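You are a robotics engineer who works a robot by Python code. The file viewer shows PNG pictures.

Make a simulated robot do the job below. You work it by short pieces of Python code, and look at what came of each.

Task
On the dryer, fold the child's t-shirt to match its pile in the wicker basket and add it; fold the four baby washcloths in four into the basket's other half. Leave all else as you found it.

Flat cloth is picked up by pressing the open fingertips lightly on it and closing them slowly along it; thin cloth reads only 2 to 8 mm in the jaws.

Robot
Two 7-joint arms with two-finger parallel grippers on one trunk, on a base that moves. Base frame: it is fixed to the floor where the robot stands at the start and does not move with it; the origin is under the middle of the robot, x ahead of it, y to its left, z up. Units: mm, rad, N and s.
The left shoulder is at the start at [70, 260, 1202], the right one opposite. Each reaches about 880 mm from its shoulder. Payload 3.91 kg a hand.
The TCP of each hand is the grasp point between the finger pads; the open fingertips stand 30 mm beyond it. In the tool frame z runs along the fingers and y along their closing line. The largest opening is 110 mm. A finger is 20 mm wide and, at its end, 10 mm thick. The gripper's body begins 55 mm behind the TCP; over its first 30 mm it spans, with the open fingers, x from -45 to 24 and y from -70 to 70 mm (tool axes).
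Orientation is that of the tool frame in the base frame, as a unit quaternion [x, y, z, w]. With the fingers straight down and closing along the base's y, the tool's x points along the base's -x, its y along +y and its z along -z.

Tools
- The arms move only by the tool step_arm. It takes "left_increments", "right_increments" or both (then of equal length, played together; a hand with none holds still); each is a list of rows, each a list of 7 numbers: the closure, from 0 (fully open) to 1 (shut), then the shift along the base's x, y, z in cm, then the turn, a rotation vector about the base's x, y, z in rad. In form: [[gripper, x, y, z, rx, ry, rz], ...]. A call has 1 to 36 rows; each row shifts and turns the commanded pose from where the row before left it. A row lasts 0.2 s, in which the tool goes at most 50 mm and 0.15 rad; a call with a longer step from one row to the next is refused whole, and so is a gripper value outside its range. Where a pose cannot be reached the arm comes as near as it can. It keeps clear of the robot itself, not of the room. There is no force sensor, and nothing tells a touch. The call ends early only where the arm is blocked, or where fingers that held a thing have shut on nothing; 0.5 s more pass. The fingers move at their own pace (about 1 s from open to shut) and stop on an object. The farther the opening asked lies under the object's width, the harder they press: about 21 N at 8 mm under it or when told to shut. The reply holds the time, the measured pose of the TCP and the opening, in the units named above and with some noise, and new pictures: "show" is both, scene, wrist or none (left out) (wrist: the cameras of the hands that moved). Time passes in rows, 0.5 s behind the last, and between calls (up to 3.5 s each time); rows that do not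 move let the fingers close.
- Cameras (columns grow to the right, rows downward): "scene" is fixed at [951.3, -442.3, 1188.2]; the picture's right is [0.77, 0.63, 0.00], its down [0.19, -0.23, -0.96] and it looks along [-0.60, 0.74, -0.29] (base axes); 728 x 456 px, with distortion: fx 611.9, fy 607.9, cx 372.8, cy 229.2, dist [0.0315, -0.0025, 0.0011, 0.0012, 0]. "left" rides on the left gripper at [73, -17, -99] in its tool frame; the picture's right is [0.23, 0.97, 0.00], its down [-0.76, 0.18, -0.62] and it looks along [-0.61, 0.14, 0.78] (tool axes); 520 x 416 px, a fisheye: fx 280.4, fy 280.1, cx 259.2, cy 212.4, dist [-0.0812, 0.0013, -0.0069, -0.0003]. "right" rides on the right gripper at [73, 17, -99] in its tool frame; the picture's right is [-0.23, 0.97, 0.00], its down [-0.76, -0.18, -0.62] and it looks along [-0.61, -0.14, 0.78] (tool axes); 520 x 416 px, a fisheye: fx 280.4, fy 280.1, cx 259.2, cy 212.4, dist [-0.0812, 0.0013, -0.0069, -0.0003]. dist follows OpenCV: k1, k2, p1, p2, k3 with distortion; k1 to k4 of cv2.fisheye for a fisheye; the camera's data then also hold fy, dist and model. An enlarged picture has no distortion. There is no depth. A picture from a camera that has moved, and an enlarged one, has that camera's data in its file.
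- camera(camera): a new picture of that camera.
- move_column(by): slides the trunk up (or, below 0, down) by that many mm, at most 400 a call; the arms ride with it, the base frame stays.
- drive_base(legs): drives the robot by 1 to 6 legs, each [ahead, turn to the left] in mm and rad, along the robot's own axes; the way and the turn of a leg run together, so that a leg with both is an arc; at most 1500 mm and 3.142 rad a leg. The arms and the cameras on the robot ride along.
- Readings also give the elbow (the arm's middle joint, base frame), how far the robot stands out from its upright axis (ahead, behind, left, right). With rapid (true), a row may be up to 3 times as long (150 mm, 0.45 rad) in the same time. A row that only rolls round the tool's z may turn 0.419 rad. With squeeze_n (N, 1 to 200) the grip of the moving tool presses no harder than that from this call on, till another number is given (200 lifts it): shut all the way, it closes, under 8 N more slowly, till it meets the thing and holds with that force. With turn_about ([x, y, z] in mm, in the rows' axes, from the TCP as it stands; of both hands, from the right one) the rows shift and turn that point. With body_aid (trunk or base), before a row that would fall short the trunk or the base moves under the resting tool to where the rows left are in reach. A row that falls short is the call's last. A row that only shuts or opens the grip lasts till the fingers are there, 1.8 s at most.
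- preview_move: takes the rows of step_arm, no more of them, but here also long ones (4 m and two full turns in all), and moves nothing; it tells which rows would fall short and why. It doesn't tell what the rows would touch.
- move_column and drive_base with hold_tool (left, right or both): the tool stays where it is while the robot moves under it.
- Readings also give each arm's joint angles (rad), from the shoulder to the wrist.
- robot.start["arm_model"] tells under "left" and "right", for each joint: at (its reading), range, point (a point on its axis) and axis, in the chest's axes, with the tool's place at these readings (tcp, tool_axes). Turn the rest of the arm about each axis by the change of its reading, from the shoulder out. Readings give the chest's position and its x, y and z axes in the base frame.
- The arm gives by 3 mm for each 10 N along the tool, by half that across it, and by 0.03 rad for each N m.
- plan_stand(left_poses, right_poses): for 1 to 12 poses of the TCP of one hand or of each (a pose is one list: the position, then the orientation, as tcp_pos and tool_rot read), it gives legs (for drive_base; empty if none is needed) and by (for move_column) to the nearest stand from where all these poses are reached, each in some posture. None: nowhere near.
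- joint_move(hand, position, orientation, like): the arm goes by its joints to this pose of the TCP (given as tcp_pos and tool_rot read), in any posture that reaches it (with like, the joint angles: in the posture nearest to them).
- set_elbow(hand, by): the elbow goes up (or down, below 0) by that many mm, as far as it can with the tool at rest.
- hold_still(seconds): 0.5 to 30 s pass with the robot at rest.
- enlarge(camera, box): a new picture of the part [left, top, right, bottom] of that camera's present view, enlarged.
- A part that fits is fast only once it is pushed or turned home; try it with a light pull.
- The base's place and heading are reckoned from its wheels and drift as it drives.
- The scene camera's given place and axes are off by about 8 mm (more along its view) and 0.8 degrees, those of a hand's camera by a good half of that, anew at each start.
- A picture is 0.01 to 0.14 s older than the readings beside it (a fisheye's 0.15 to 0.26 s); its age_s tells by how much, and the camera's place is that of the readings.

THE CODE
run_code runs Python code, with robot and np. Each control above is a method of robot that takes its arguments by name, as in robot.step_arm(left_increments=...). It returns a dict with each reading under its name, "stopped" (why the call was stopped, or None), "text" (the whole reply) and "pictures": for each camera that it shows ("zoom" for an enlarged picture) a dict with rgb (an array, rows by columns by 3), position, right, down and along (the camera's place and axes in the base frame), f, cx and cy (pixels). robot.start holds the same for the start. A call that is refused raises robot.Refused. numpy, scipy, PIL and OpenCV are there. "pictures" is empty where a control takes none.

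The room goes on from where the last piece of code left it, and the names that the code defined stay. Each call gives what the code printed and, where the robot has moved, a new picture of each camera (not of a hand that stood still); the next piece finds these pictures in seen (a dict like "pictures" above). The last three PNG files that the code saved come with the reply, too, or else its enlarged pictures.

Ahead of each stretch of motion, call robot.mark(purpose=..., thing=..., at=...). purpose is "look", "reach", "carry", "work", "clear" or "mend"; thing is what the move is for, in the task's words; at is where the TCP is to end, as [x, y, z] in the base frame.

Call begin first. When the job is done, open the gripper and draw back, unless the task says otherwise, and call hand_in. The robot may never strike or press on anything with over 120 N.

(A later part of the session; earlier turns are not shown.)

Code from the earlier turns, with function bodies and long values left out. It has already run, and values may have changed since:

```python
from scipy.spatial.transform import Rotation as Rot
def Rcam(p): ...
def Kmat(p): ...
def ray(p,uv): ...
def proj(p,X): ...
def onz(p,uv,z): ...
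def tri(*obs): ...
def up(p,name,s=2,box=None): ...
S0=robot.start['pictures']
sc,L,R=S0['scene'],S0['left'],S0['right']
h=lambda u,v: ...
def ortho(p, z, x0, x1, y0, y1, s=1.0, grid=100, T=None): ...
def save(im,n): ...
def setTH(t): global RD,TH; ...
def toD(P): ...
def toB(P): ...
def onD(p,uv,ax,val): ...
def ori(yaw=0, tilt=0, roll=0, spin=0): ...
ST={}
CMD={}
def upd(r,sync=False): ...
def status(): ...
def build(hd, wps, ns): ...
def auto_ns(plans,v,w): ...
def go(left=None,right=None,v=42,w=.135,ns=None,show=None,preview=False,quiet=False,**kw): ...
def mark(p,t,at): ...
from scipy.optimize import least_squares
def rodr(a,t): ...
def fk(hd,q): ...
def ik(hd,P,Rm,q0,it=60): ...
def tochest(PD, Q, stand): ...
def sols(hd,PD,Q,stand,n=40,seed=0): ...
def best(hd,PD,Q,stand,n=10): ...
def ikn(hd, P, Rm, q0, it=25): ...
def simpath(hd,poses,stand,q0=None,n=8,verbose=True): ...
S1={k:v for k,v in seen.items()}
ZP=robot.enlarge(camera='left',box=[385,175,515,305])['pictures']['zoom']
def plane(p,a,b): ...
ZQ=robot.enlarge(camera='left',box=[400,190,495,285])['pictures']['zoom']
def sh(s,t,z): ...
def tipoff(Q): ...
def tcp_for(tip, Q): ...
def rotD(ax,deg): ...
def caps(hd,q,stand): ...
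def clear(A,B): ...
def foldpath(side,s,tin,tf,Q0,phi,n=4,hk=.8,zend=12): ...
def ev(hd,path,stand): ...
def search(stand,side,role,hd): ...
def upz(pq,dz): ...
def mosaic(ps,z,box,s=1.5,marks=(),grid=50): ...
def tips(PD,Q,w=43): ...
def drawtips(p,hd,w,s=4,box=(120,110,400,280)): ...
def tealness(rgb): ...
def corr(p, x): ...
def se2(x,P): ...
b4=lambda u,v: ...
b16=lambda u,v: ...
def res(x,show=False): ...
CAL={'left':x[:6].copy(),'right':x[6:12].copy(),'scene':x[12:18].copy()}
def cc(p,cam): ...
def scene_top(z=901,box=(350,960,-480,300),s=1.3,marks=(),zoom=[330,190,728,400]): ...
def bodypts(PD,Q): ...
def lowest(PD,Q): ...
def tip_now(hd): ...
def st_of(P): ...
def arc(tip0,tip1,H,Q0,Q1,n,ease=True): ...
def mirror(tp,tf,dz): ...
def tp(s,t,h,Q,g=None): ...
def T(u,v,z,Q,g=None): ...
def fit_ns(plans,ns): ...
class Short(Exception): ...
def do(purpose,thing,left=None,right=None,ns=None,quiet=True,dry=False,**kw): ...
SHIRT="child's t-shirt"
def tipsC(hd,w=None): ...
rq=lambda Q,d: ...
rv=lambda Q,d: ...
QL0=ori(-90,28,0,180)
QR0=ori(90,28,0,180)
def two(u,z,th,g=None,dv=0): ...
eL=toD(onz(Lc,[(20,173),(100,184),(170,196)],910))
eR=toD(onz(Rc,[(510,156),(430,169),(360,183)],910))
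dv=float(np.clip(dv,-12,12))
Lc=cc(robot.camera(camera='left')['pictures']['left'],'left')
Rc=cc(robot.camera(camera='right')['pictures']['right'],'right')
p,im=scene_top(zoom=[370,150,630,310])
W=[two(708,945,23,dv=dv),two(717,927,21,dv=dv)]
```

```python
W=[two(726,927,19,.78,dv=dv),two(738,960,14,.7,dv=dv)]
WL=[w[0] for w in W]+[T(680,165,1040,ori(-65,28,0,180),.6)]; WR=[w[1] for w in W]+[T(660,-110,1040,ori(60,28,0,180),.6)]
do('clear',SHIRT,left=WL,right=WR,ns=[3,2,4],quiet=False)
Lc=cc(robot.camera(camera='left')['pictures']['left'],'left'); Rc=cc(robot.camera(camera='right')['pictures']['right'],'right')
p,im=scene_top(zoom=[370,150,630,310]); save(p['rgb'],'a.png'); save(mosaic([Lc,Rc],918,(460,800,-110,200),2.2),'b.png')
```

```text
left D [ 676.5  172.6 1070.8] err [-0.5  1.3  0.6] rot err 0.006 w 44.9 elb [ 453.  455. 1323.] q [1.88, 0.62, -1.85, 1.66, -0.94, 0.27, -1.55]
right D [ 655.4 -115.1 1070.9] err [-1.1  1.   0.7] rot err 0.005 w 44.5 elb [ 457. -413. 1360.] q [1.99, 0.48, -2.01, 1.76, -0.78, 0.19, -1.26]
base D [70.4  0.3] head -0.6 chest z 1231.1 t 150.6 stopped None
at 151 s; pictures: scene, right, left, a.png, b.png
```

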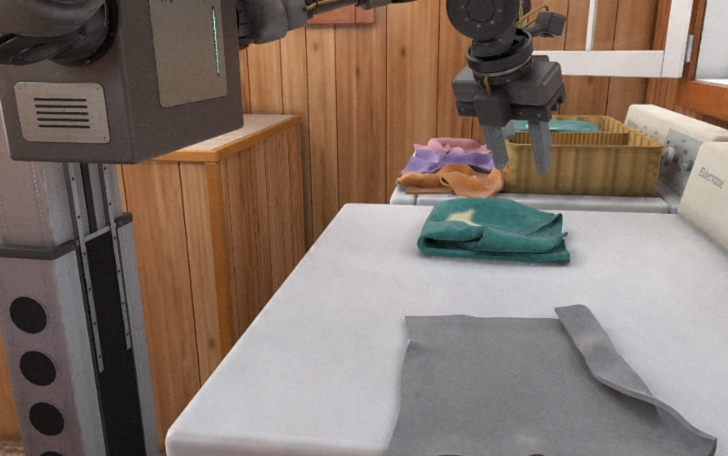

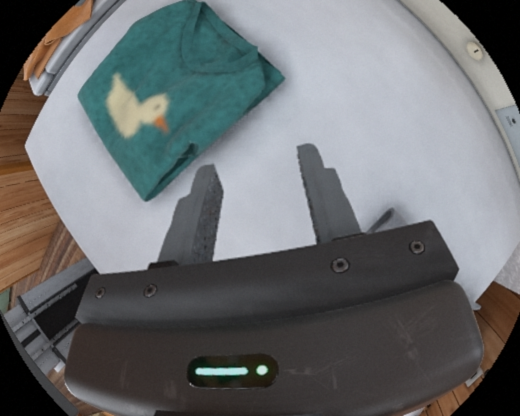

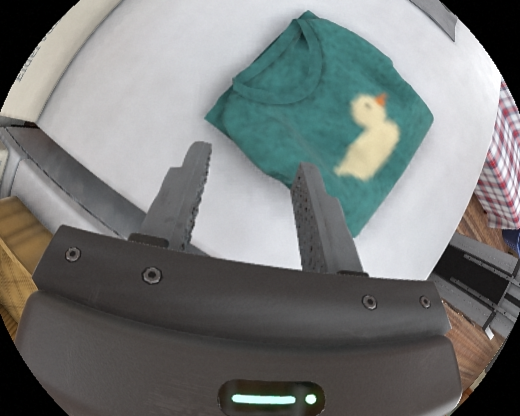

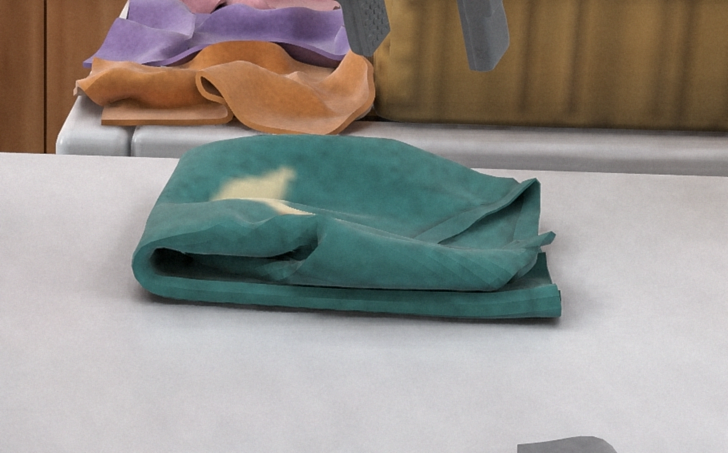

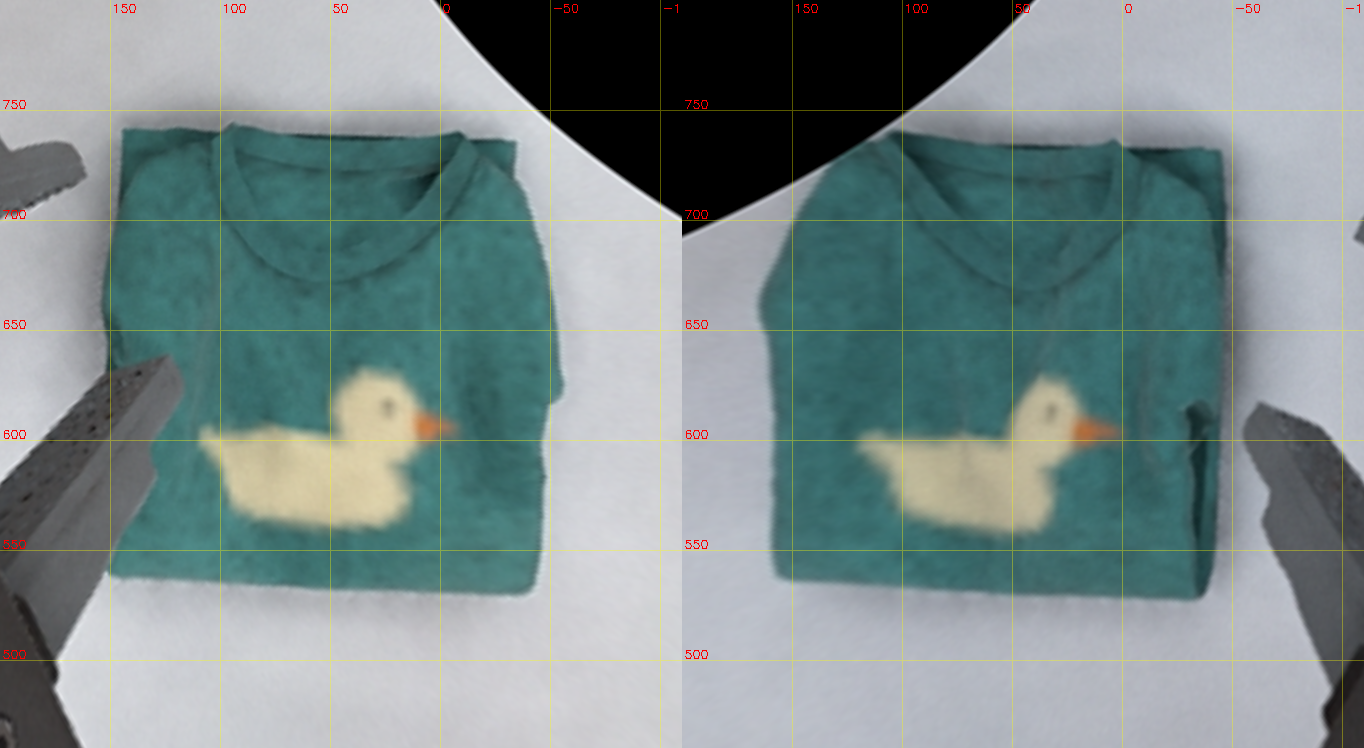

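```python
def Qp(yaw,tilt,spin): return ori(yaw,tilt,0,spin)
for stand in ((67,150,-10,1231),(67,200,-12,1231),(67,200,0,1231),(67,240,-15,1231)):
  for spin in (90,-90):
    print(stand,spin)
    path=[T(520,53,980,Qp(0,35,spin)),T(548,53,915,Qp(0,38,spin)),T(640,100,1150,Qp(0,45,spin)),T(760,450,1200,Qp(5,55,spin)),T(890,765,1170,Qp(8,62,spin)),T(800,765,1070,Qp(3,52,spin)),T(715,765,995,Qp(0,42,spin))]
    o=simpath('left',[p[:2] for p in path],stand,verbose=False)
    print('   ',[('%.3f'%x[1],round(float(x[3]),2),round(float(x[0][6]),1)) for x in o])
```

```text
(67, 150, -10, 1231) 90
    [('0.000', 0.02, -0.6), ('0.001', 0.0, -0.7), ('0.000', 0.03, -1.0), ('0.000', 0.3, -1.9), ('0.000', 0.17, -2.8), ('0.000', 0.04, -3.0), ('0.070', 0.0, -3.0)]
(67, 150, -10, 1231) -90
    [('0.000', 0.02, 2.5), ('0.001', 0.0, 2.5), ('0.000', 0.03, 2.1), ('0.000', 0.3, 1.3), ('0.000', 0.37, 0.3), ('0.000', 0.4, 0.2), ('0.000', 0.4, 0.1)]
(67, 200, -12, 1231) 90
    [('0.001', 0.0, -0.7), ('0.001', 0.0, -0.8), ('0.000', 0.0, -1.0), ('0.000', 0.28, -1.7), ('0.000', 0.2, -2.8), ('0.000', 0.1, -2.9), ('0.000', 0.03, -3.0)]
(67, 200, -12, 1231) -90
    [('0.001', 0.0, 2.4), ('0.001', 0.0, 2.4), ('0.000', 0.0, 2.1), ('0.000', 0.28, 1.5), ('0.000', 0.33, 0.3), ('0.000', 0.4, 0.2), ('0.000', 0.4, 0.2)]
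(67, 200, 0, 1231) 90
    [('0.101', 0.0, -1.0), ('0.094', 0.0, -1.2), ('0.001', 0.0, -1.2), ('0.000', 0.17, -1.8), ('0.000', 0.34, -2.7), ('0.000', 0.26, -2.7), ('0.000', 0.2, -2.8)]
(67, 200, 0, 1231) -90
    [('0.101', 0.0, 2.1), ('0.094', 0.0, 2.0), ('0.001', 0.0, 1.9), ('0.000', 0.17, 1.4), ('0.000', 0.38, 0.5), ('0.000', 0.4, 0.4), ('0.000', 0.4, 0.3)]
(67, 240, -15, 1231) 90
    [('0.004', 0.0, -0.8), ('0.011', 0.0, -0.8), ('0.000', 0.0, -1.0), ('0.000', 0.26, -1.5), ('0.000', 0.22, -2.8), ('0.000', 0.14, -2.9), ('0.000', 0.11, -2.9)]
(67, 240, -15, 1231) -90
    [('0.004', 0.0, 2.4), ('0.011', 0.0, 2.3), ('0.000', 0.0, 2.1), ('0.000', 0.26, 1.6), ('0.000', 0.28, 0.4), ('0.000', 0.4, 0.3), ('0.000', 0.4, 0.2)]
at 151 s; pictures: none, as the robot has not moved
```

```python
for stand in ((67,150,-10,1330),(67,170,-15,1330),(67,200,-18,1330),(67,170,-15,1380),(67,130,-15,1330)):
    print(stand)
    spin=-90
    path=[T(520,53,980,Qp(-4,35,spin)),T(548,53,915,Qp(-4,36,spin)),T(640,100,1150,Qp(0,45,spin)),T(760,450,1200,Qp(5,55,spin)),T(890,765,1170,Qp(8,62,spin)),T(800,765,1070,Qp(3,52,spin)),T(715,765,995,Qp(0,42,spin))]
    o=simpath('left',[p[:2] for p in path],stand,verbose=False)
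    print('   ',[('%.3f'%x[1],round(float(x[3]),2)) for x in o]); print('   ',o[1][0],o[4][0],o[6][0],o[4][4].round())
```

```text
(67, 150, -10, 1330)
    [('0.000', 0.0), ('0.000', 0.01), ('0.000', 0.09), ('0.000', 0.26), ('0.000', 0.39), ('0.000', 0.4), ('0.000', 0.4)]
    [ 1.6 -0.3 -2.2  1.7 -1.3 -0.6  2.3] [ 1.8  1.2 -2.2  1.1 -0.3 -0.   0.3] [ 1.7  1.5 -2.2  1.4 -0.4 -0.   0.1] [ 403.  700. 1359.]
(67, 170, -15, 1330)
    [('0.000', 0.02), ('0.000', 0.02), ('0.000', 0.1), ('0.000', 0.21), ('0.000', 0.38), ('0.000', 0.39), ('0.000', 0.39)]
    [ 1.6 -0.3 -2.3  1.7 -1.3 -0.6  2.4] [ 1.9  1.3 -2.2  1.2 -0.3 -0.1  0.3] [ 1.7  1.6 -2.2  1.5 -0.4 -0.1  0.1] [ 400.  726. 1353.]
(67, 200, -18, 1330)
    [('0.000', 0.01), ('0.000', 0.01), ('0.000', 0.09), ('0.000', 0.18), ('0.000', 0.33), ('0.000', 0.39), ('0.000', 0.39)]
    [ 1.6 -0.3 -2.3  1.7 -1.3 -0.5  2.4] [ 2.   1.4 -2.2  1.3 -0.4 -0.2  0.2] [ 1.8  1.7 -2.2  1.6 -0.5 -0.2  0.1] [ 400.  756. 1346.]
(67, 170, -15, 1380)
    [('0.001', 0.04), ('0.000', 0.04), ('0.000', 0.13), ('0.000', 0.18), ('0.000', 0.39), ('0.000', 0.39), ('0.000', 0.39)]
    [ 1.4 -0.3 -2.3  1.6 -1.3 -0.7  2.2] [ 1.8  1.3 -2.2  1.2 -0.2 -0.1  0.3] [ 1.5  1.5 -2.2  1.4 -0.2 -0.1  0.2] [ 409.  721. 1386.]
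(67, 130, -15, 1330)
    [('0.000', 0.06), ('0.000', 0.07), ('0.000', 0.15), ('0.000', 0.2), ('0.000', 0.39), ('0.000', 0.39), ('0.000', 0.39)]
    [ 1.6 -0.3 -2.3  1.9 -1.3 -0.6  2.4] [ 1.9  1.3 -2.2  1.1 -0.3 -0.   0.2] [ 1.7  1.6 -2.2  1.4 -0.4  0.   0.1] [ 404.  684. 1350.]
at 151 s; pictures: none, as the robot has not moved
```

```python
for stand in ((67,130,-22,1330),(67,150,-22,1330),(67,150,-28,1330),(67,110,-18,1300)):
  for yaw,tl in ((-4,35),(-4,22),(-14,30)):
    spin=-90
    path=[T(520,53,980,Qp(yaw,tl,spin)),T(548,53,915,Qp(yaw,tl,spin)),T(640,100,1150,Qp(yaw,45,spin)),T(760,450,1200,Qp(yaw+5,55,spin)),T(890,765,1170,Qp(yaw+8,60,spin)),T(800,765,1070,Qp(yaw+5,52,spin)),T(715,765,995,Qp(yaw+3,42,spin))]
    o=simpath('left',[p[:2] for p in path],stand,verbose=False)
    print(stand,yaw,tl,[(round(float(x[3]),2) if x[1]<.003 else 'X') for x in o])
```

```text
(67, 130, -22, 1330) -4 35 [0.11, 0.12, 0.14, 0.08, 0.35, 0.38, 0.38]
(67, 130, -22, 1330) -4 22 [0.28, 0.31, 0.23, 0.08, 0.35, 0.38, 0.38]
(67, 130, -22, 1330) -14 30 [0.23, 0.24, 0.18, 0.06, 0.34, 0.38, 0.38]
(67, 150, -22, 1330) -4 35 [0.1, 0.1, 0.15, 0.1, 0.36, 0.38, 0.38]
(67, 150, -22, 1330) -4 22 [0.28, 0.31, 0.25, 0.1, 0.36, 0.38, 0.38]
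(67, 150, -22, 1330) -14 30 [0.24, 0.25, 0.23, 0.09, 0.35, 0.38, 0.38]
(67, 150, -28, 1330) -4 35 [0.09, 0.11, 0.12, 'X', 0.14, 0.44, 0.43]
(67, 150, -28, 1330) -4 22 [0.27, 0.28, 0.17, 'X', 0.14, 0.44, 0.43]
(67, 150, -28, 1330) -14 30 [0.2, 0.22, 0.11, 'X', 0.27, 0.43, 0.48]
(67, 110, -18, 1300) -4 35 [0.1, 0.11, 0.17, 0.13, 0.38, 0.39, 0.4]
(67, 110, -18, 1300) -4 22 [0.29, 0.33, 0.25, 0.13, 0.38, 0.39, 0.4]
(67, 110, -18, 1300) -14 30 [0.21, 0.26, 0.2, 0.11, 0.38, 0.39, 0.4]
at 151 s; pictures: none, as the robot has not moved
```

```python
robot.mark(purpose='reach',thing=SHIRT,at=[float(x) for x in toB([535,53,945])])
r=robot.move_column(by=80); upd(r,True)
r=robot.drive_base(legs=[[0,float(np.radians(91.6))],[130,0],[0,float(np.radians(-109))]]); upd(r,True); status(); print(r['stopped'])
Lc=cc(robot.camera(camera='left')['pictures']['left'],'left'); Rc=cc(robot.camera(camera='right')['pictures']['right'],'right')
save(mosaic([Lc,Rc],918,(340,980,-300,330),1.2),'b.png')
```

```text
left D [ 144.7  629.  1150.8] err [0. 0. 0.] rot err 0.000 w 44.9 elb [-202.  531. 1405.] q [1.89, 0.62, -1.87, 1.66, -0.93, 0.27, -1.55]
right D [ 401.7  499.3 1150.8] err [0. 0. 0.] rot err 0.000 w 44.5 elb [ 599.  202. 1442.] q [1.99, 0.48, -2.02, 1.76, -0.77, 0.19, -1.25]
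base D [69.6  0.2] head 67.1 chest z 1311.0 t 159.6 stopped stopped in leg 1: the robot was blocked (the scanner: something stands in the base's way); the commanded pose is now the measured one
stopped in leg 1: the robot was blocked (the scanner: something stands in the base's way); the commanded pose is now the measured one
at 160 s; pictures: scene, right, left, b.png
```

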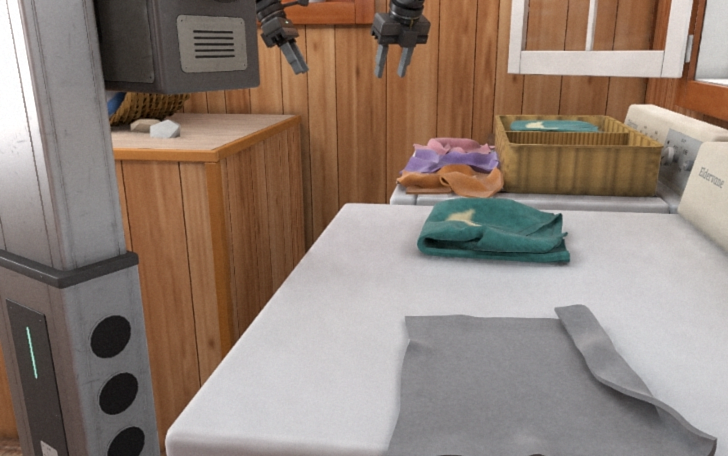

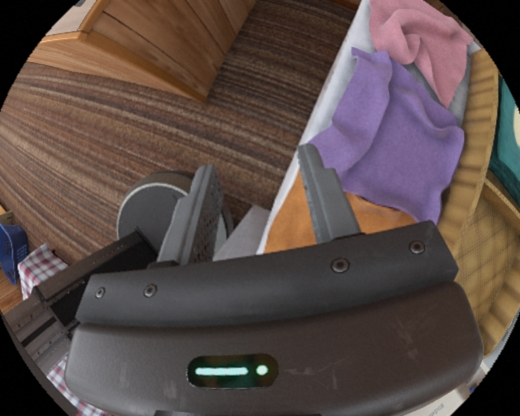

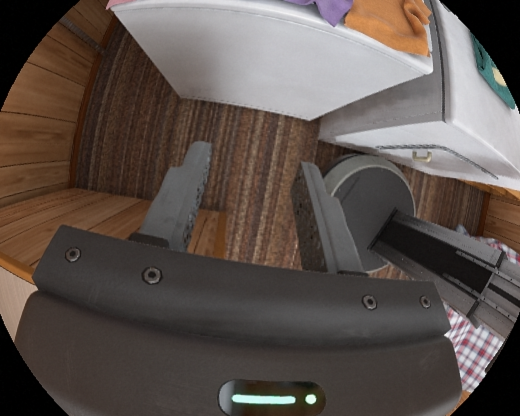

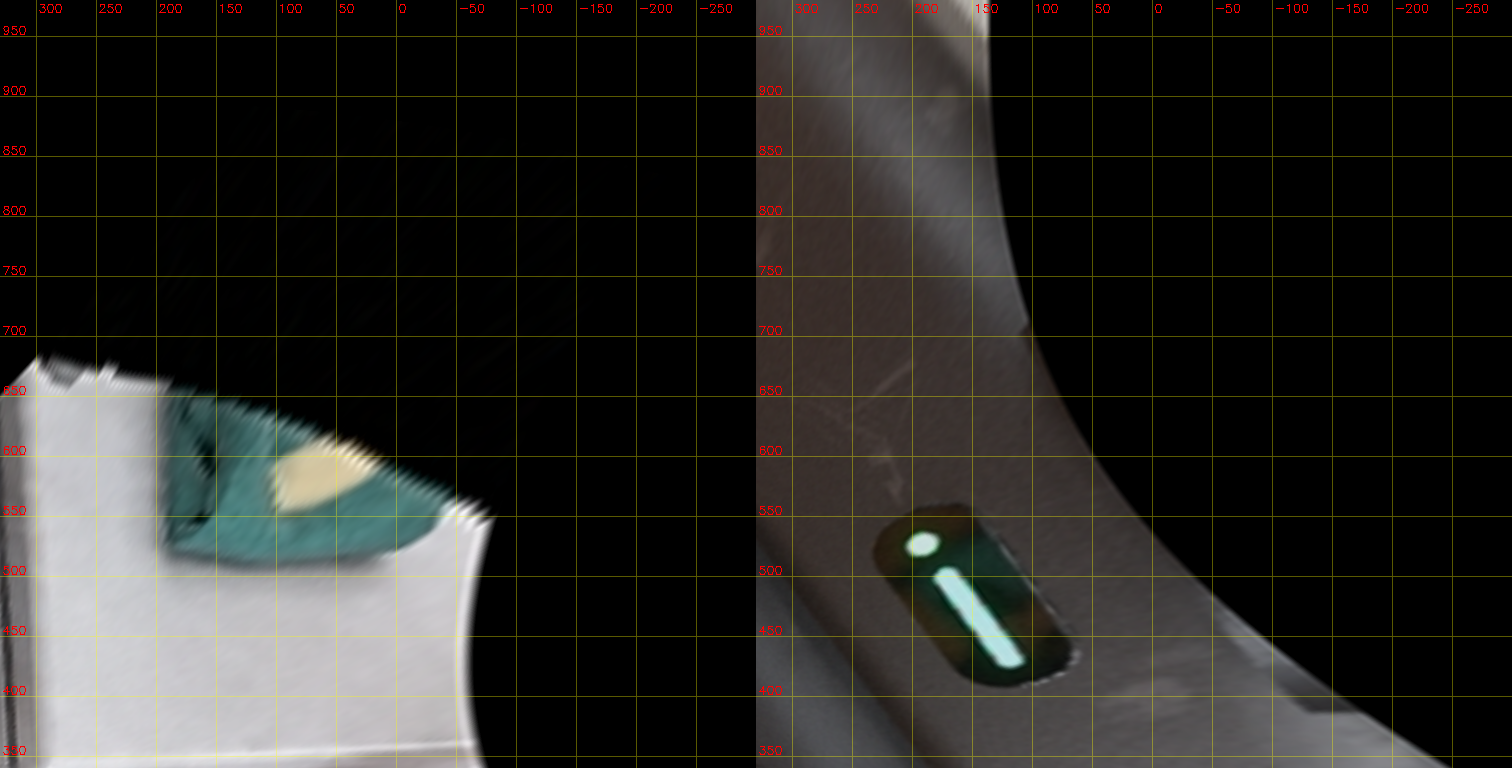

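```python
print(r['text'])
ZL=cc(robot.enlarge(camera='left',box=[290,100,470,290])['pictures']['zoom'],'left')
ZR=cc(robot.enlarge(camera='right',box=[80,60,300,290])['pictures']['zoom'],'right')
save(ZL['rgb'],'a.png')
save(np.hstack([mosaic([Lc],z,(-350,550,-450,750),.6,[[69.6+280*np.cos(a),280*np.sin(a)] for a in np.linspace(0,6.28,24)],grid=100) for z in(0,250)]),'b.png')
save(np.hstack([mosaic([Rc],z,(-350,550,-450,750),.6,[[69.6+280*np.cos(a),280*np.sin(a)] for a in np.linspace(0,6.28,24)],grid=100) for z in(0,250)]),'c.png')
```

```text
clock: 159.6
left_tcp_pos: [-194.6, 615.4, 1150.8]
left_tool_rot: [0.93, 0.273, 0.234, -0.07]
left_width: 44.9
left_joint angles: [1.89, 0.621, -1.866, 1.66, -0.932, 0.271, -1.55]
left_elbow: [-444.0, 355.0, 1405.0]
right_tcp_pos: [92.7, 634.1, 1150.8]
right_tool_rot: [0.186, 0.952, 0.047, -0.238]
right_width: 44.5
right_joint angles: [1.993, 0.48, -2.023, 1.761, -0.766, 0.192, -1.255]
right_elbow: [414.0, 478.0, 1442.0]
trunk travel left (down, up): [-821.0, 119.0]
robot x, y, heading: [59.9, 35.5, 1.703]
stands out: [660.0, 280.0, 530.0, 490.0]
chest position: [57.4, 35.5, 1311.0]
chest axes: [[-0.128, 0.9918, -0.0002], [-0.9918, -0.128, 0.0], [0.0, 0.0002, 1.0]]
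stopped in leg 1: the robot was blocked (the scanner: something stands in the base's way); the commanded pose is now the measured one
at 160 s; pictures: a.png, b.png, c.png
```

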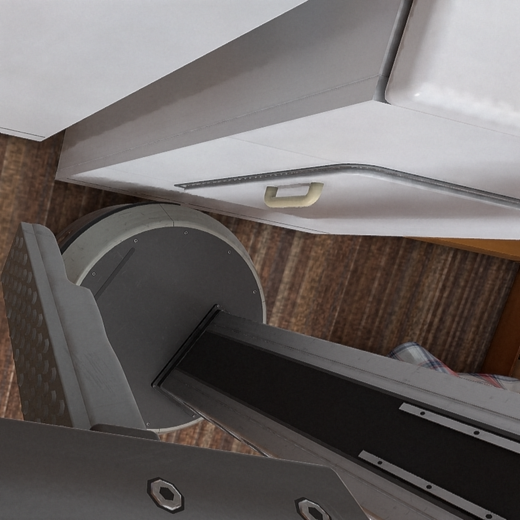

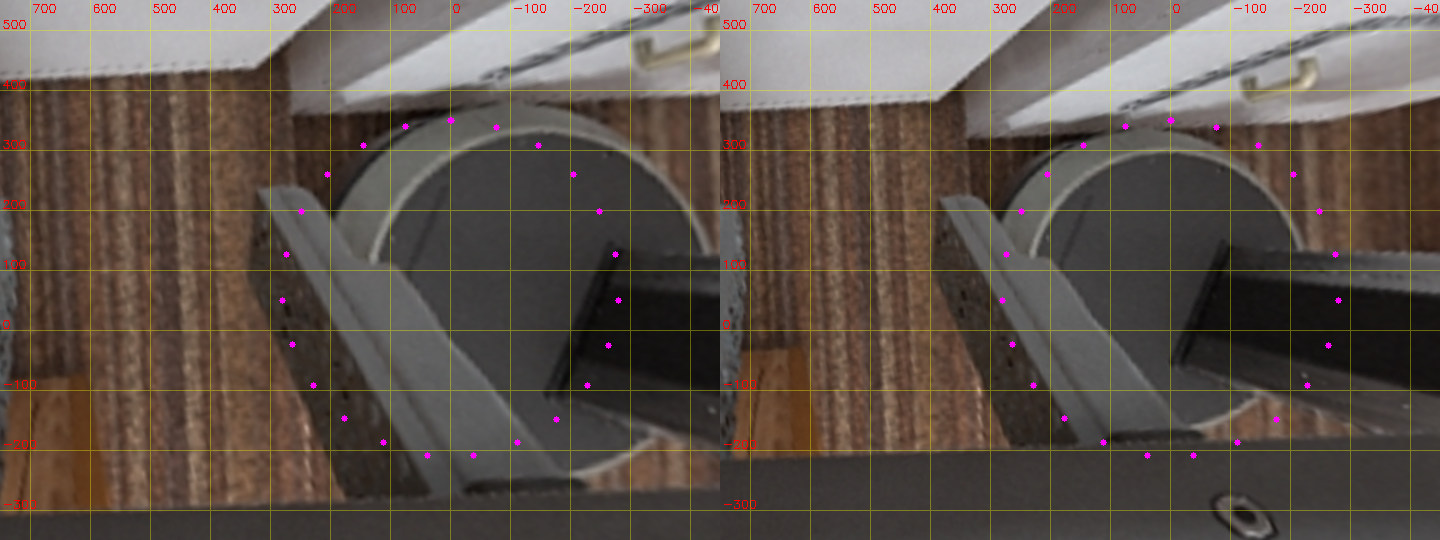

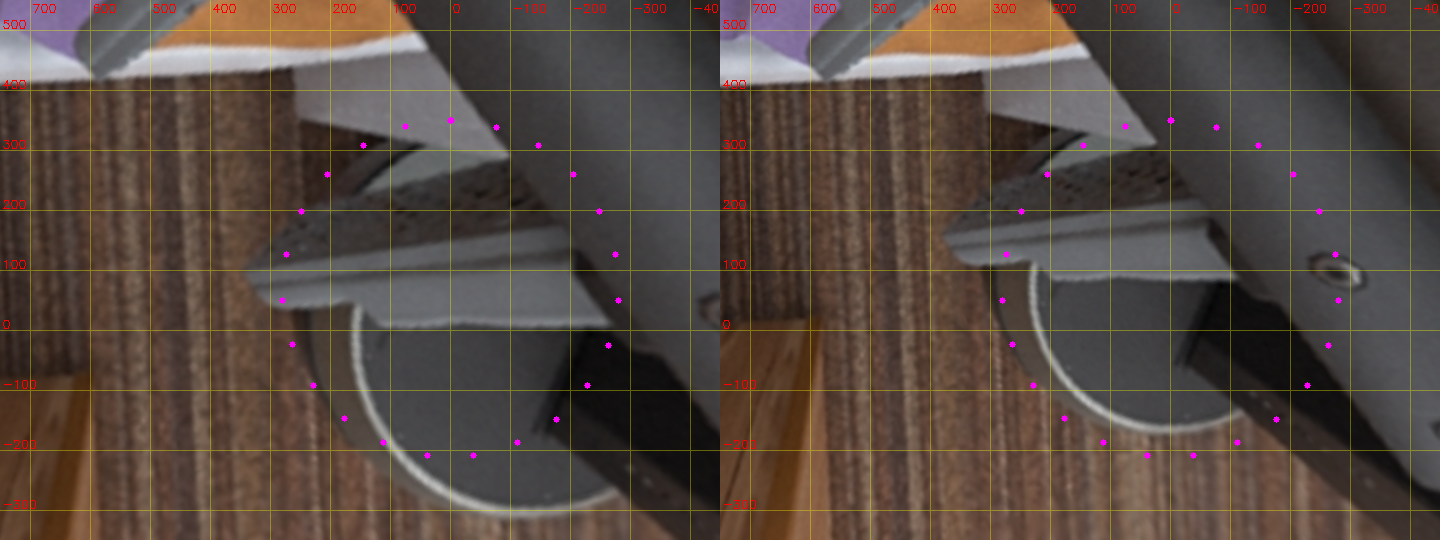

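```python
ZW3=cc(robot.enlarge(camera='right',box=[290,0,500,240])['pictures']['zoom'],'right')
save(mosaic([ZW3],908,(400,700,450,1000),2),'a.png')
robot.mark(purpose='reach',thing=SHIRT,at=[float(x) for x in toB([535,53,945])])
r=robot.drive_base(legs=[[-60,0],[0,float(np.radians(21.5))],[188,0],[0,float(np.radians(-104.5))]]); upd(r,True); status()
Lc=cc(robot.camera(camera='left')['pictures']['left'],'left'); Rc=cc(robot.camera(camera='right')['pictures']['right'],'right')
save(mosaic([Lc,Rc],918,(340,980,-300,330),1.2),'b.png')
```

```text
left D [-121.8  601.  1150.5] err [0. 0. 0.] rot err 0.000 w 44.9 elb [-406.  378. 1404.] q [1.89, 0.62, -1.87, 1.66, -0.93, 0.27, -1.55]
right D [ 165.   578.5 1150.6] err [0. 0. 0.] rot err 0.000 w 44.5 elb [ 461.  378. 1441.] q [1.99, 0.48, -2.02, 1.76, -0.77, 0.19, -1.25]
base D [44.9 -8.5] head 89.4 chest z 1311.0 t 165.0 stopped stopped in leg 3: the robot was blocked (the scanner: something stands in the base's way); the commanded pose is now the measured one
at 165 s; pictures: scene, right, left, a.png, b.png
```

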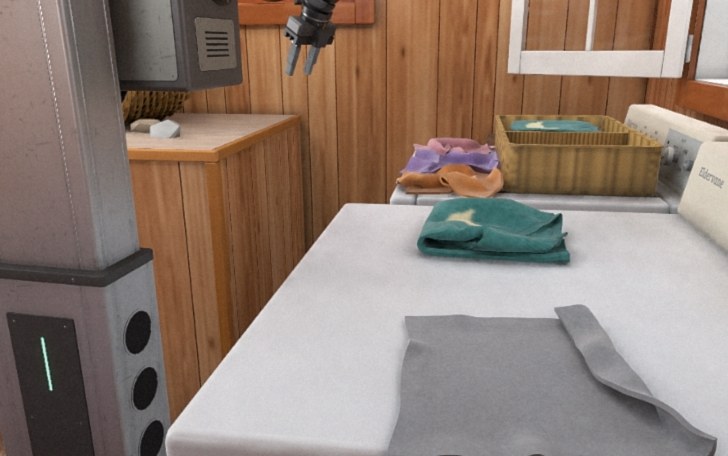

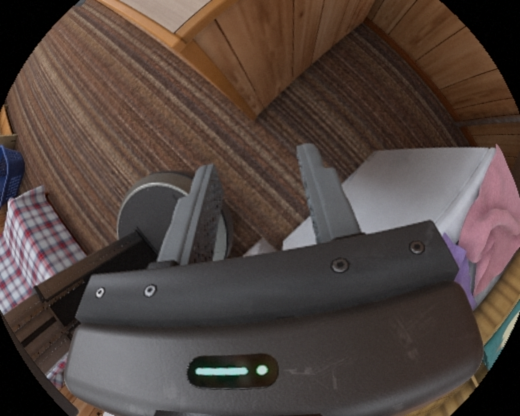

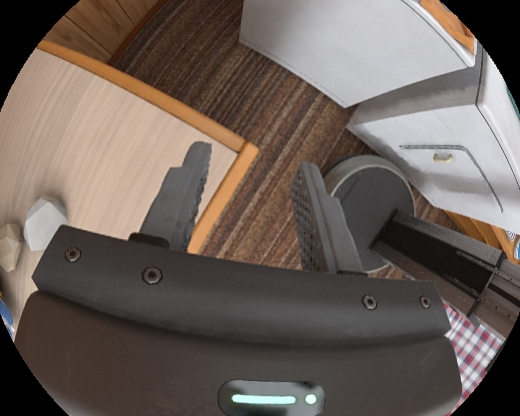

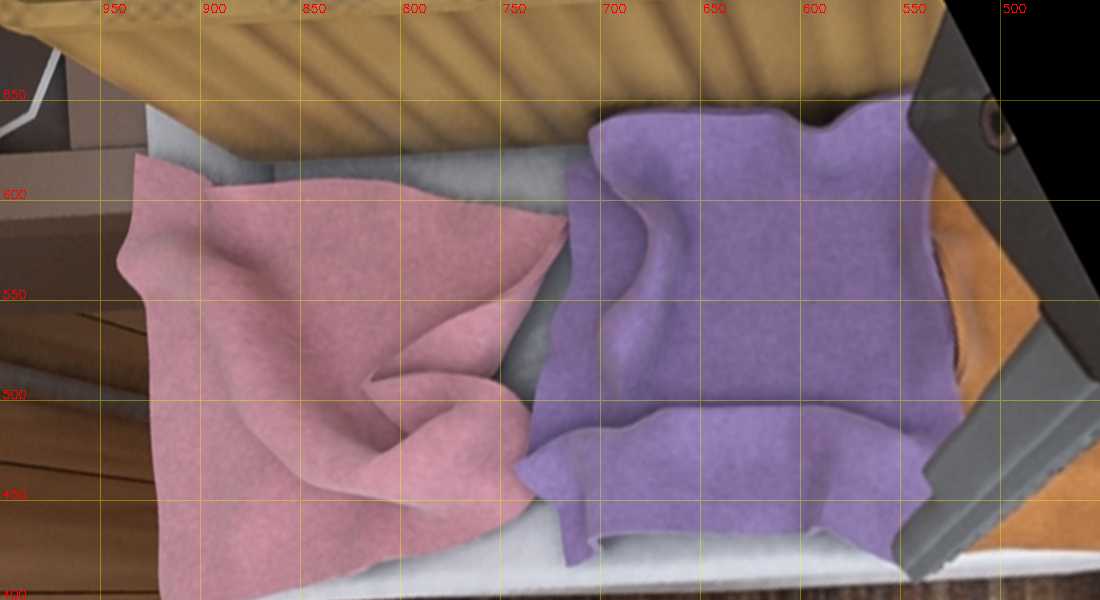

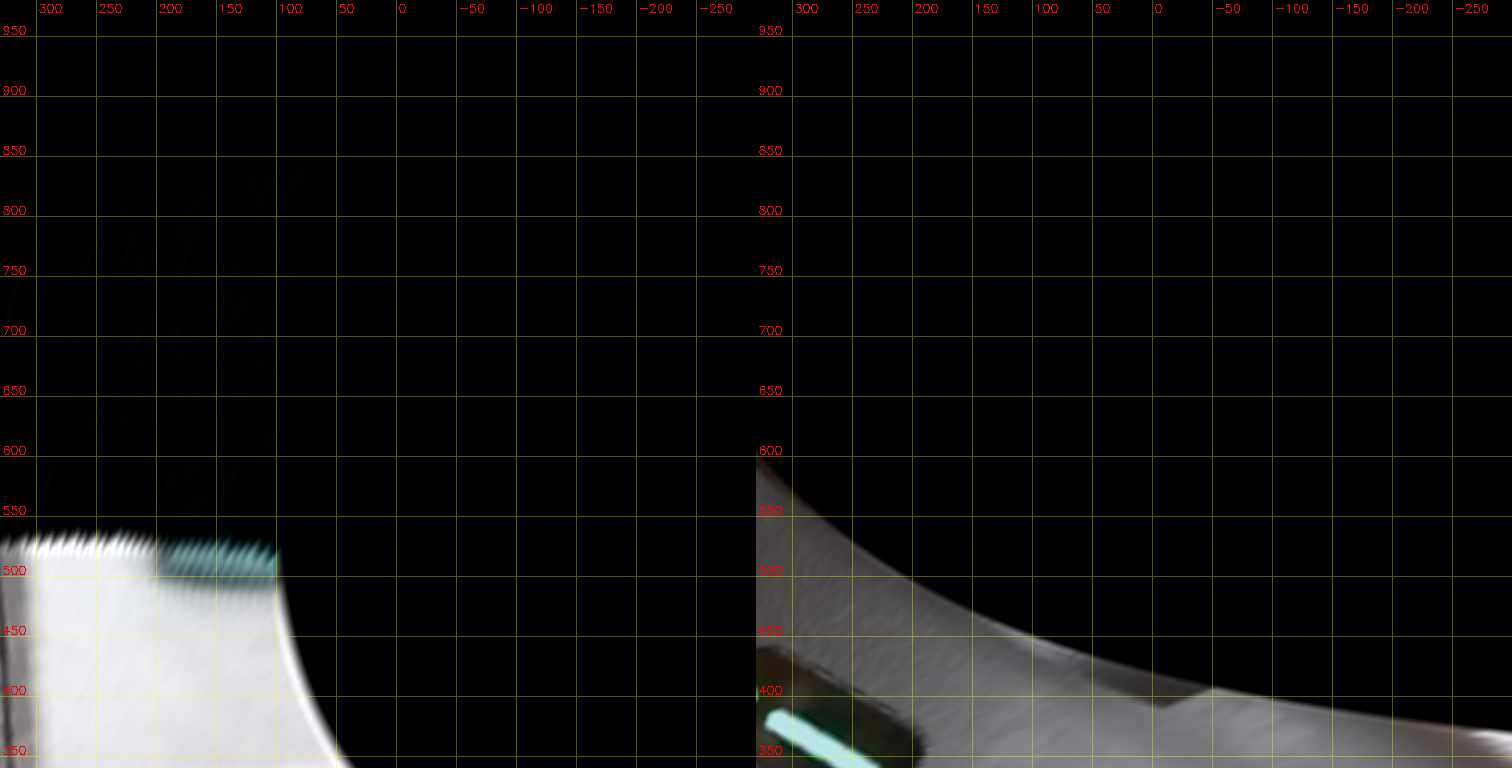

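```python
ZLa=ZL
ZL=cc(robot.enlarge(camera='left',box=[300,100,520,280])['pictures']['zoom'],'left')
ZR=cc(robot.enlarge(camera='right',box=[60,110,320,290])['pictures']['zoom'],'right')
print(r['text'])
X,e=tri((ZLa,(268,205)),(Lc,(435,162))); print('handle',toD(X),e)
X,e=tri((ZLa,(315,203)),(Lc,(449,162))); print('handle',toD(X),e)
print('dryer foot',toD(onz(Lc,[(346,127),(345,106),(240,42)],0)),'cab foot',toD(onz(Rc,[(256,121)],0)))
save(ZL['rgb'],'a.png'); save(ZR['rgb'],'b.png')
b=ST['robot x, y, heading']; bc=toD([b[0],b[1],0])
save(mosaic([Lc],0,(-350,600,-500,750),.8,[[bc[0]+280*np.cos(a),bc[1]+280*np.sin(a)] for a in np.linspace(0,6.28,24)],grid=100),'c.png')
```

```text
clock: 165.0
left_tcp_pos: [-410.0, 456.0, 1150.5]
left_tool_rot: [0.86, 0.449, 0.216, -0.114]
left_width: 44.9
left_joint angles: [1.89, 0.621, -1.866, 1.66, -0.932, 0.269, -1.55]
left_elbow: [-542.0, 120.0, 1404.0]
right_tcp_pos: [-151.4, 582.2, 1150.6]
right_tool_rot: [-0.002, 0.97, 0.0, -0.243]
right_width: 44.5
right_joint angles: [1.993, 0.48, -2.021, 1.763, -0.766, 0.192, -1.253]
right_elbow: [205.0, 560.0, 1441.0]
trunk travel left (down, up): [-821.0, 119.0]
robot x, y, heading: [43.0, 15.5, 2.093]
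stands out: [660.0, 280.0, 530.0, 490.0]
chest position: [43.3, 15.3, 1311.0]
chest axes: [[-0.495, 0.8689, -0.0002], [-0.8689, -0.495, 0.0], [-0.0001, 0.0002, 1.0]]
stopped in leg 3: the robot was blocked (the scanner: something stands in the base's way); the commanded pose is now the measured one
handle [324.9  59.6 510.8] [1.8, 1.8]
handle [324.6  63.9 600. ] [2.3, 2.3]
dryer foot [[361.7 264.9   0. ]
 [449.3 330.1   0. ]
 [399.6 935.9   0. ]] cab foot [[-64.9 605.4   0. ]]
at 165 s; pictures: a.png, b.png, c.png
```

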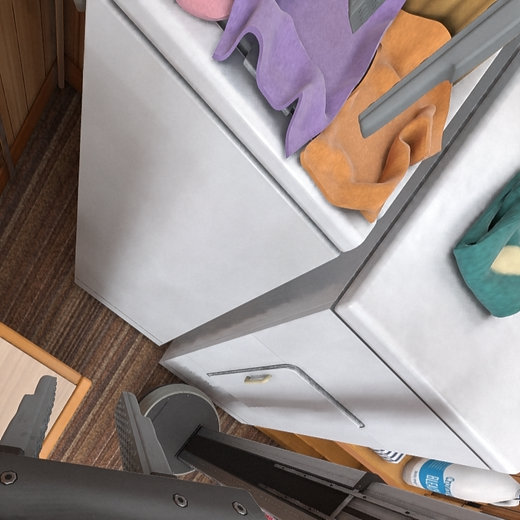

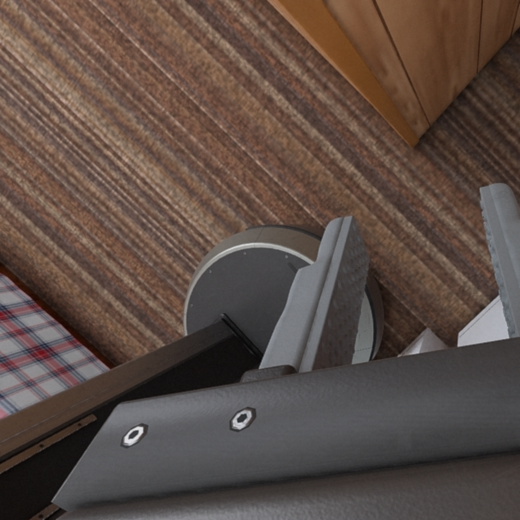

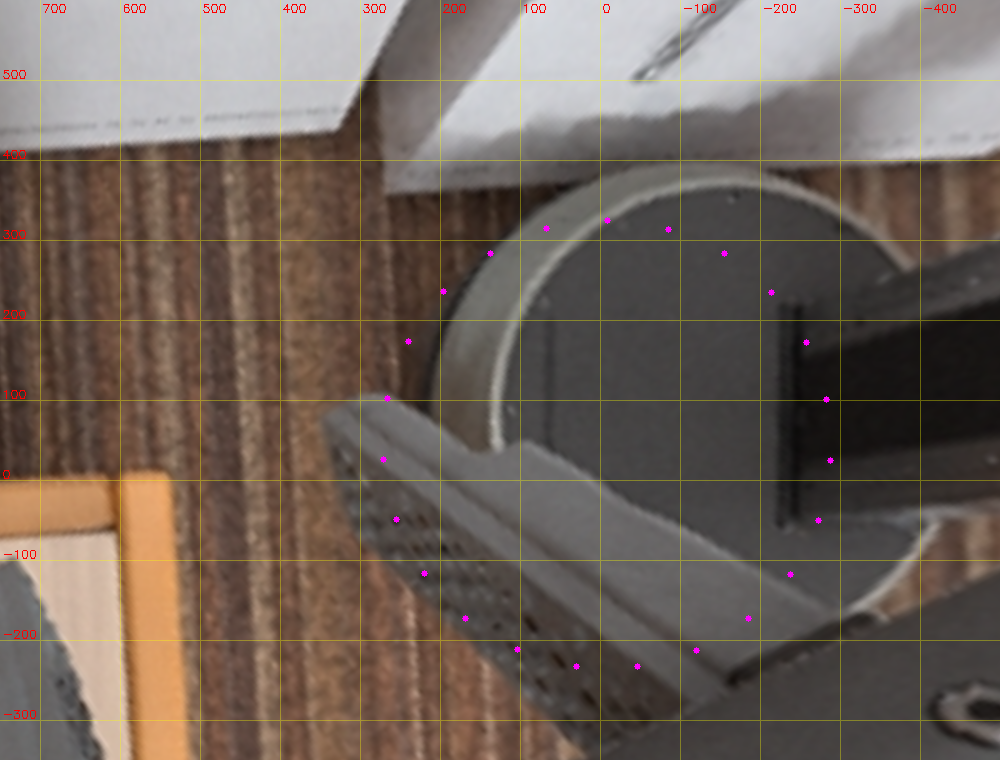

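```python
print('basket on cabinet',toD(onz(cc(seen['scene'],'scene'),[(150,121),(184,110),(165,135)],915)))
robot.mark(purpose='reach',thing=SHIRT,at=[float(x) for x in toB([535,53,945])])
r=robot.drive_base(legs=[[0,float(np.radians(16.5))],[170,0],[0,float(np.radians(-122))],[58,0]]); upd(r,True); status()
Lc=cc(robot.camera(camera='left')['pictures']['left'],'left'); Rc=cc(robot.camera(camera='right')['pictures']['right'],'right')
save(mosaic([Lc,Rc],918,(340,980,-300,330),1.2),'b.png')
```

```text
basket on cabinet [[-628.6 1281.2  915. ]
 [-701.6 1691.2  915. ]
 [-381.5  939.4  915. ]]
left D [ 691.    92.2 1145.5] err [0. 0. 0.] rot err 0.000 w 44.9 elb [ 566.  434. 1404.] q [1.89, 0.62, -1.86, 1.66, -0.93, 0.27, -1.55]
right D [ 576.6 -171.7 1146.1] err [0. 0. 0.] rot err 0.000 w 44.5 elb [ 286. -385. 1440.] q [1.99, 0.48, -2.02, 1.76, -0.77, 0.19, -1.25]
base D [ 50.6 134.9] head -19.8 chest z 1310.8 t 173.7 stopped None
at 174 s; pictures: scene, right, left, b.png
```

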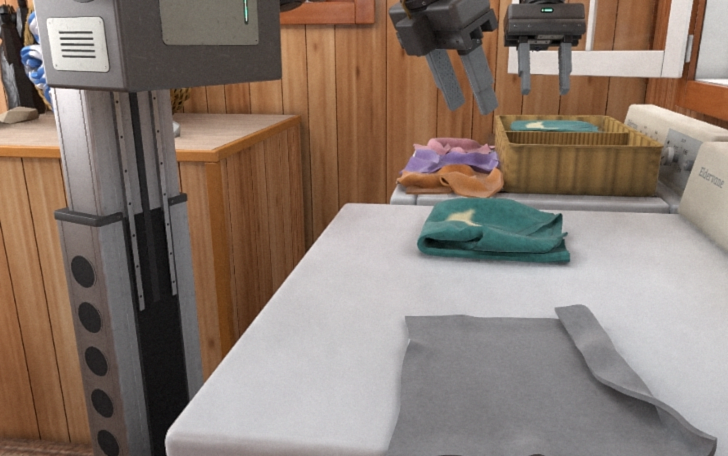

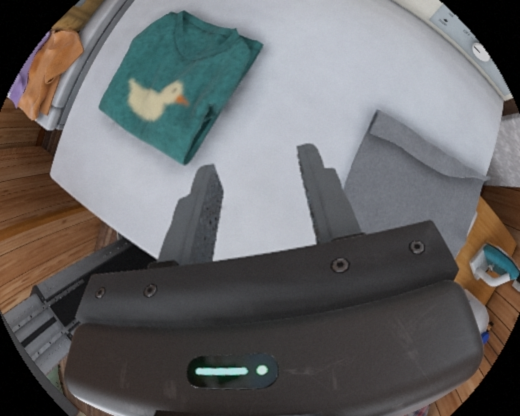

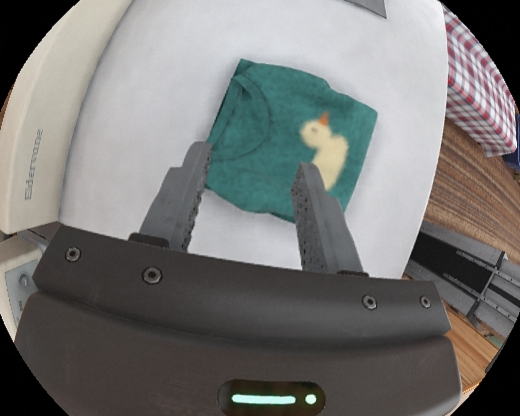

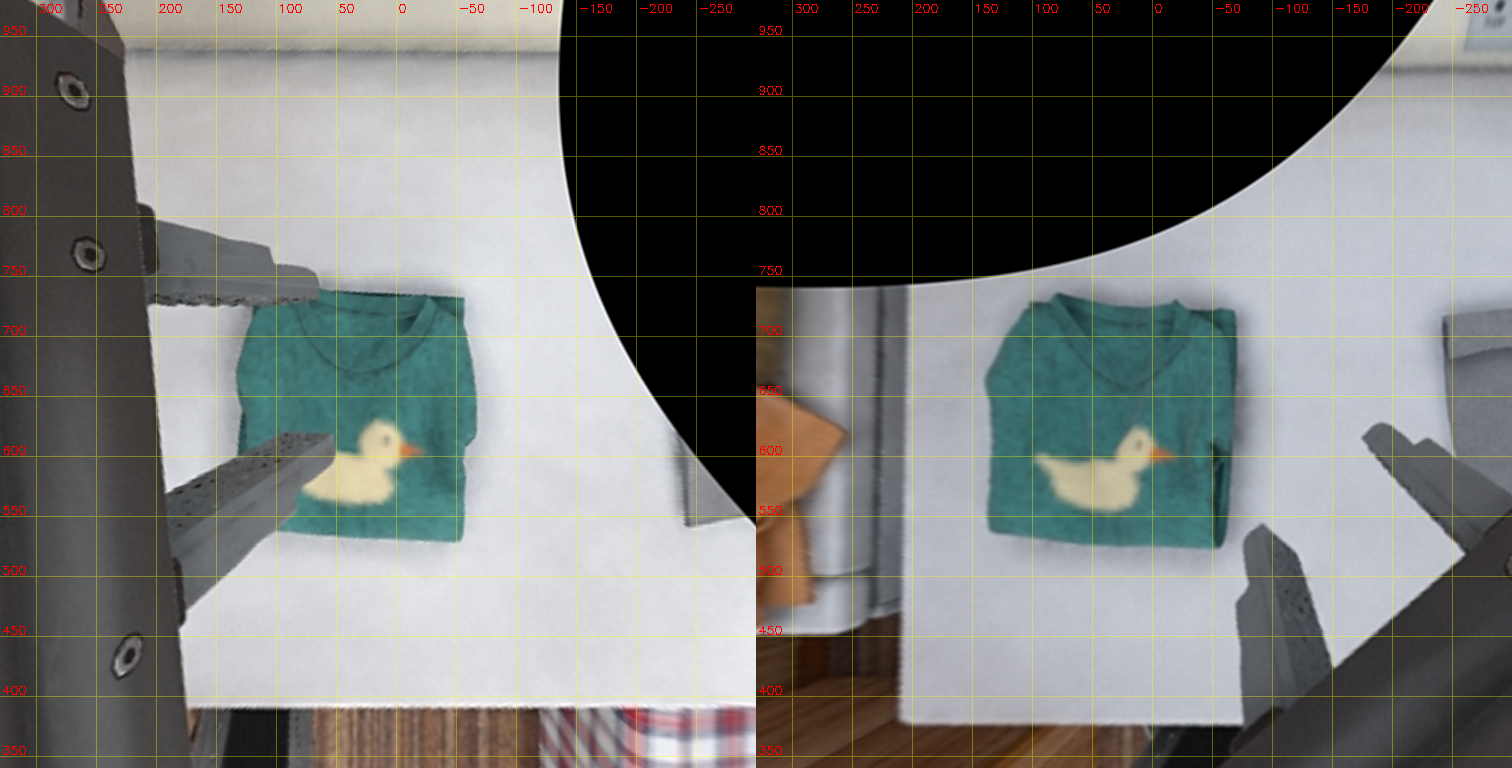

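```python
print(r['text'])
Zs=robot.enlarge(camera='scene',box=[330,160,728,420])['pictures']['zoom']; save(Zs['rgb'],'a.png')
ZR=cc(robot.enlarge(camera='right',box=[0,0,300,220])['pictures']['zoom'],'right'); save(ZR['rgb'],'b.png')
ZG=cc(robot.enlarge(camera='right',box=[320,90,520,290])['pictures']['zoom'],'right'); save(ZG['rgb'],'c.png')
for a,b in(((241,59),(263,42)),((378,112),(184,165)),((387,19),None)):
    if b: X,e=tri((Lc,a),(Rc,b)); print(toD(X),e)
```

```text
clock: 173.7
left_tcp_pos: [548.6, 430.2, 1145.5]
left_tool_rot: [0.866, -0.438, 0.215, 0.112]
left_width: 44.9
left_joint angles: [1.887, 0.62, -1.864, 1.655, -0.934, 0.271, -1.552]
left_elbow: [267.0, 661.0, 1404.0]
right_tcp_pos: [584.0, 144.7, 1146.1]
right_tool_rot: [0.789, 0.566, 0.194, -0.143]
right_width: 44.5
right_joint angles: [1.99, 0.48, -2.021, 1.761, -0.768, 0.192, -1.255]
right_elbow: [442.0, -187.0, 1440.0]
trunk travel left (down, up): [-821.0, 119.0]
robot x, y, heading: [-24.9, 141.9, 0.187]
stands out: [660.0, 280.0, 530.0, 490.0]
chest position: [-14.7, 143.9, 1310.8]
chest axes: [[0.9821, 0.188, -0.0064], [-0.188, 0.9822, -0.0007], [0.0062, 0.0018, 1.0]]
[731.7 -61.4 900.3] [0.9, 0.9]
[524.5 -55.5 914.6] [2.0, 2.0]
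at 174 s; pictures: a.png, b.png, c.png
```

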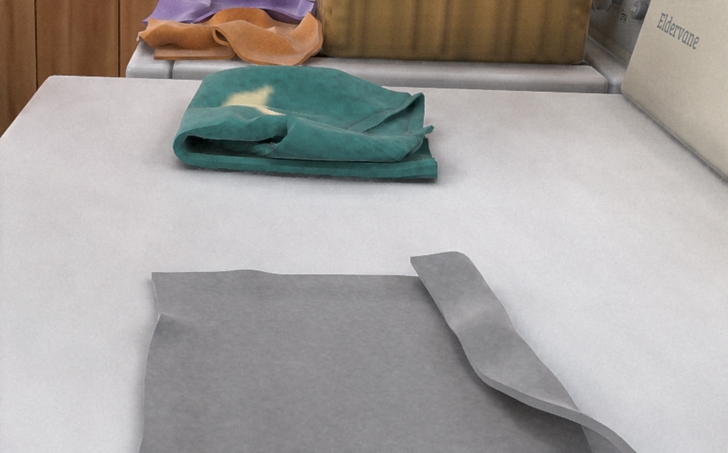

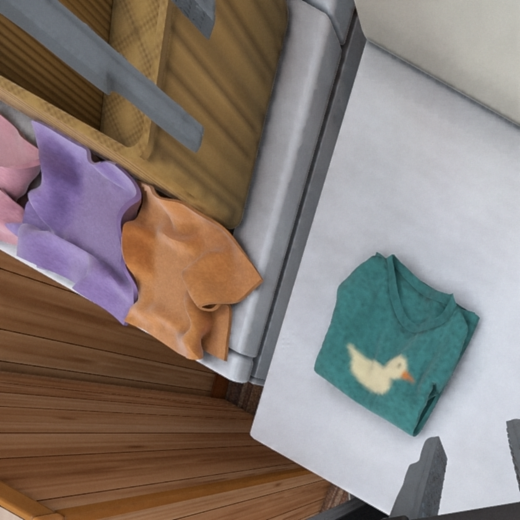

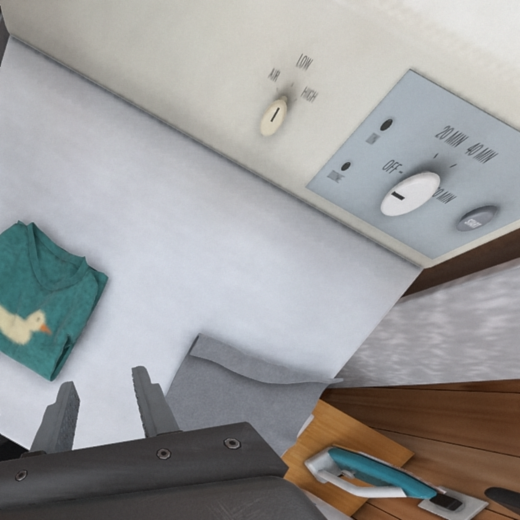

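```python
CT={}
for hd in('left','right'):
    Q=Rot.from_quat(robot.start[hd+'_tool_rot']); p=S0[hd]
    CT[hd]=(Rcam(p)@Q.as_matrix(), np.array([73.,-17 if hd=='left' else 17,-99]))
def resync(hands=('left','right'),n=3):
    for hd in hands:
        Ps=[];Qs_=[]
        for _ in range(n):
            p=robot.camera(camera=hd)['pictures'][hd]; Q=Rot.from_matrix(Rcam(p).T@CT[hd][0]); Ps.append(np.array(p['position'])-Q.apply(CT[hd][1])); Qs_.append(Q)
        P=np.mean(Ps,0); Q=Rot.concatenate(Qs_).mean()
        print(hd,'resync shift',toD(P-CMD[hd][0]),'%.3f'%(Q*CMD[hd][1].inv()).magnitude()); CMD[hd][0]=P; CMD[hd][1]=Q
resync()
Zsc=cc(Zs,'scene')
old=toD(onz(Zsc,[(437,178),(152,272),(52,75),(622,93),(258,65)],900)); print('scene frame',old)
new=np.vstack([toD(onz(Lc,[(241,59),(387,19)],900)),toD(onz(ZR,[(250,434),(366,40),(263,283)],900))]); print('now',new)
```

```text
left resync shift [0.9 0.2 0.7] 0.002
right resync shift [-0.9  1.4 -0.7] 0.002
scene frame [[ 737.7  -26.4  900. ]
 [ 542.2 -237.7  900. ]
 [ 367.9  240.9  900. ]
 [ 949.5  267.2  900. ]
 [ 584.7  324.6  900. ]]
now [[ 732.5  -62.   900. ]
 [ 530.6 -258.3  900. ]
 [ 369.4  227.5  900. ]
 [ 937.6  218.8  900. ]
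 [ 616.5  273.3  900. ]]
at 174 s; pictures: none, as the robot has not moved
```

```python
f=least_squares(lambda x:(se2(x,old[:4])-new[:4])[:,:2].ravel(),[0,0,0]); SE=f.x.copy(); print(SE[:2],np.degrees(SE[2]),f.fun)
def mv(p,x):
    q=dict(p); q['position']=toB(se2(x,toD(p['position']))); Rz=Rot.from_euler('z',x[2])
    for k in('right','down','along'): q[k]=Rz.apply(p[k])
    return q
def cc(p,cam):
    q=corr(p,CAL[cam]); return mv(q,SE) if cam=='scene' else q
# the early left pictures were taken at stand 1
S1x=np.array([-1.7,1.06,.005])
old1=lambda p: mv(mv(corr(p,CAL['left']),S1x),SE)
ZPn,ZQn=old1(ZP),old1(ZQ)
print('pile',toD(onz(ZQn,[(133,162),(376,212),(165,390),(250,175)],976)))
print('rim',toD(onz(cc(sc,'scene'),[h(1003,287),h(1325,290),h(992,232),h(1215,231),h(1257,266)],996)))
save(mosaic([old1(S1['left'])],990,(600,1000,280,900),1.6),'a.png')
save(mosaic([ZR],900,(380,1000,150,900),1.3),'b.png')
```

```text
[-8.7 -4.9] -2.172230101291136 [-5.   2.8 -6.5 -4.6 -1.3 -5.6 12.7  7.4]
pile [[712.  644.  976. ]
 [716.1 820.7 976. ]
 [914.9 829.  976. ]
 [706.4 719.5 976. ]]
rim [[652.9 367.6 996. ]
 [956.1 381.2 996. ]
 [663.1 874.7 996. ]
 [964.2 913.3 996. ]
 [934.2 551.7 996. ]]
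at 174 s; pictures: a.png, b.png
```

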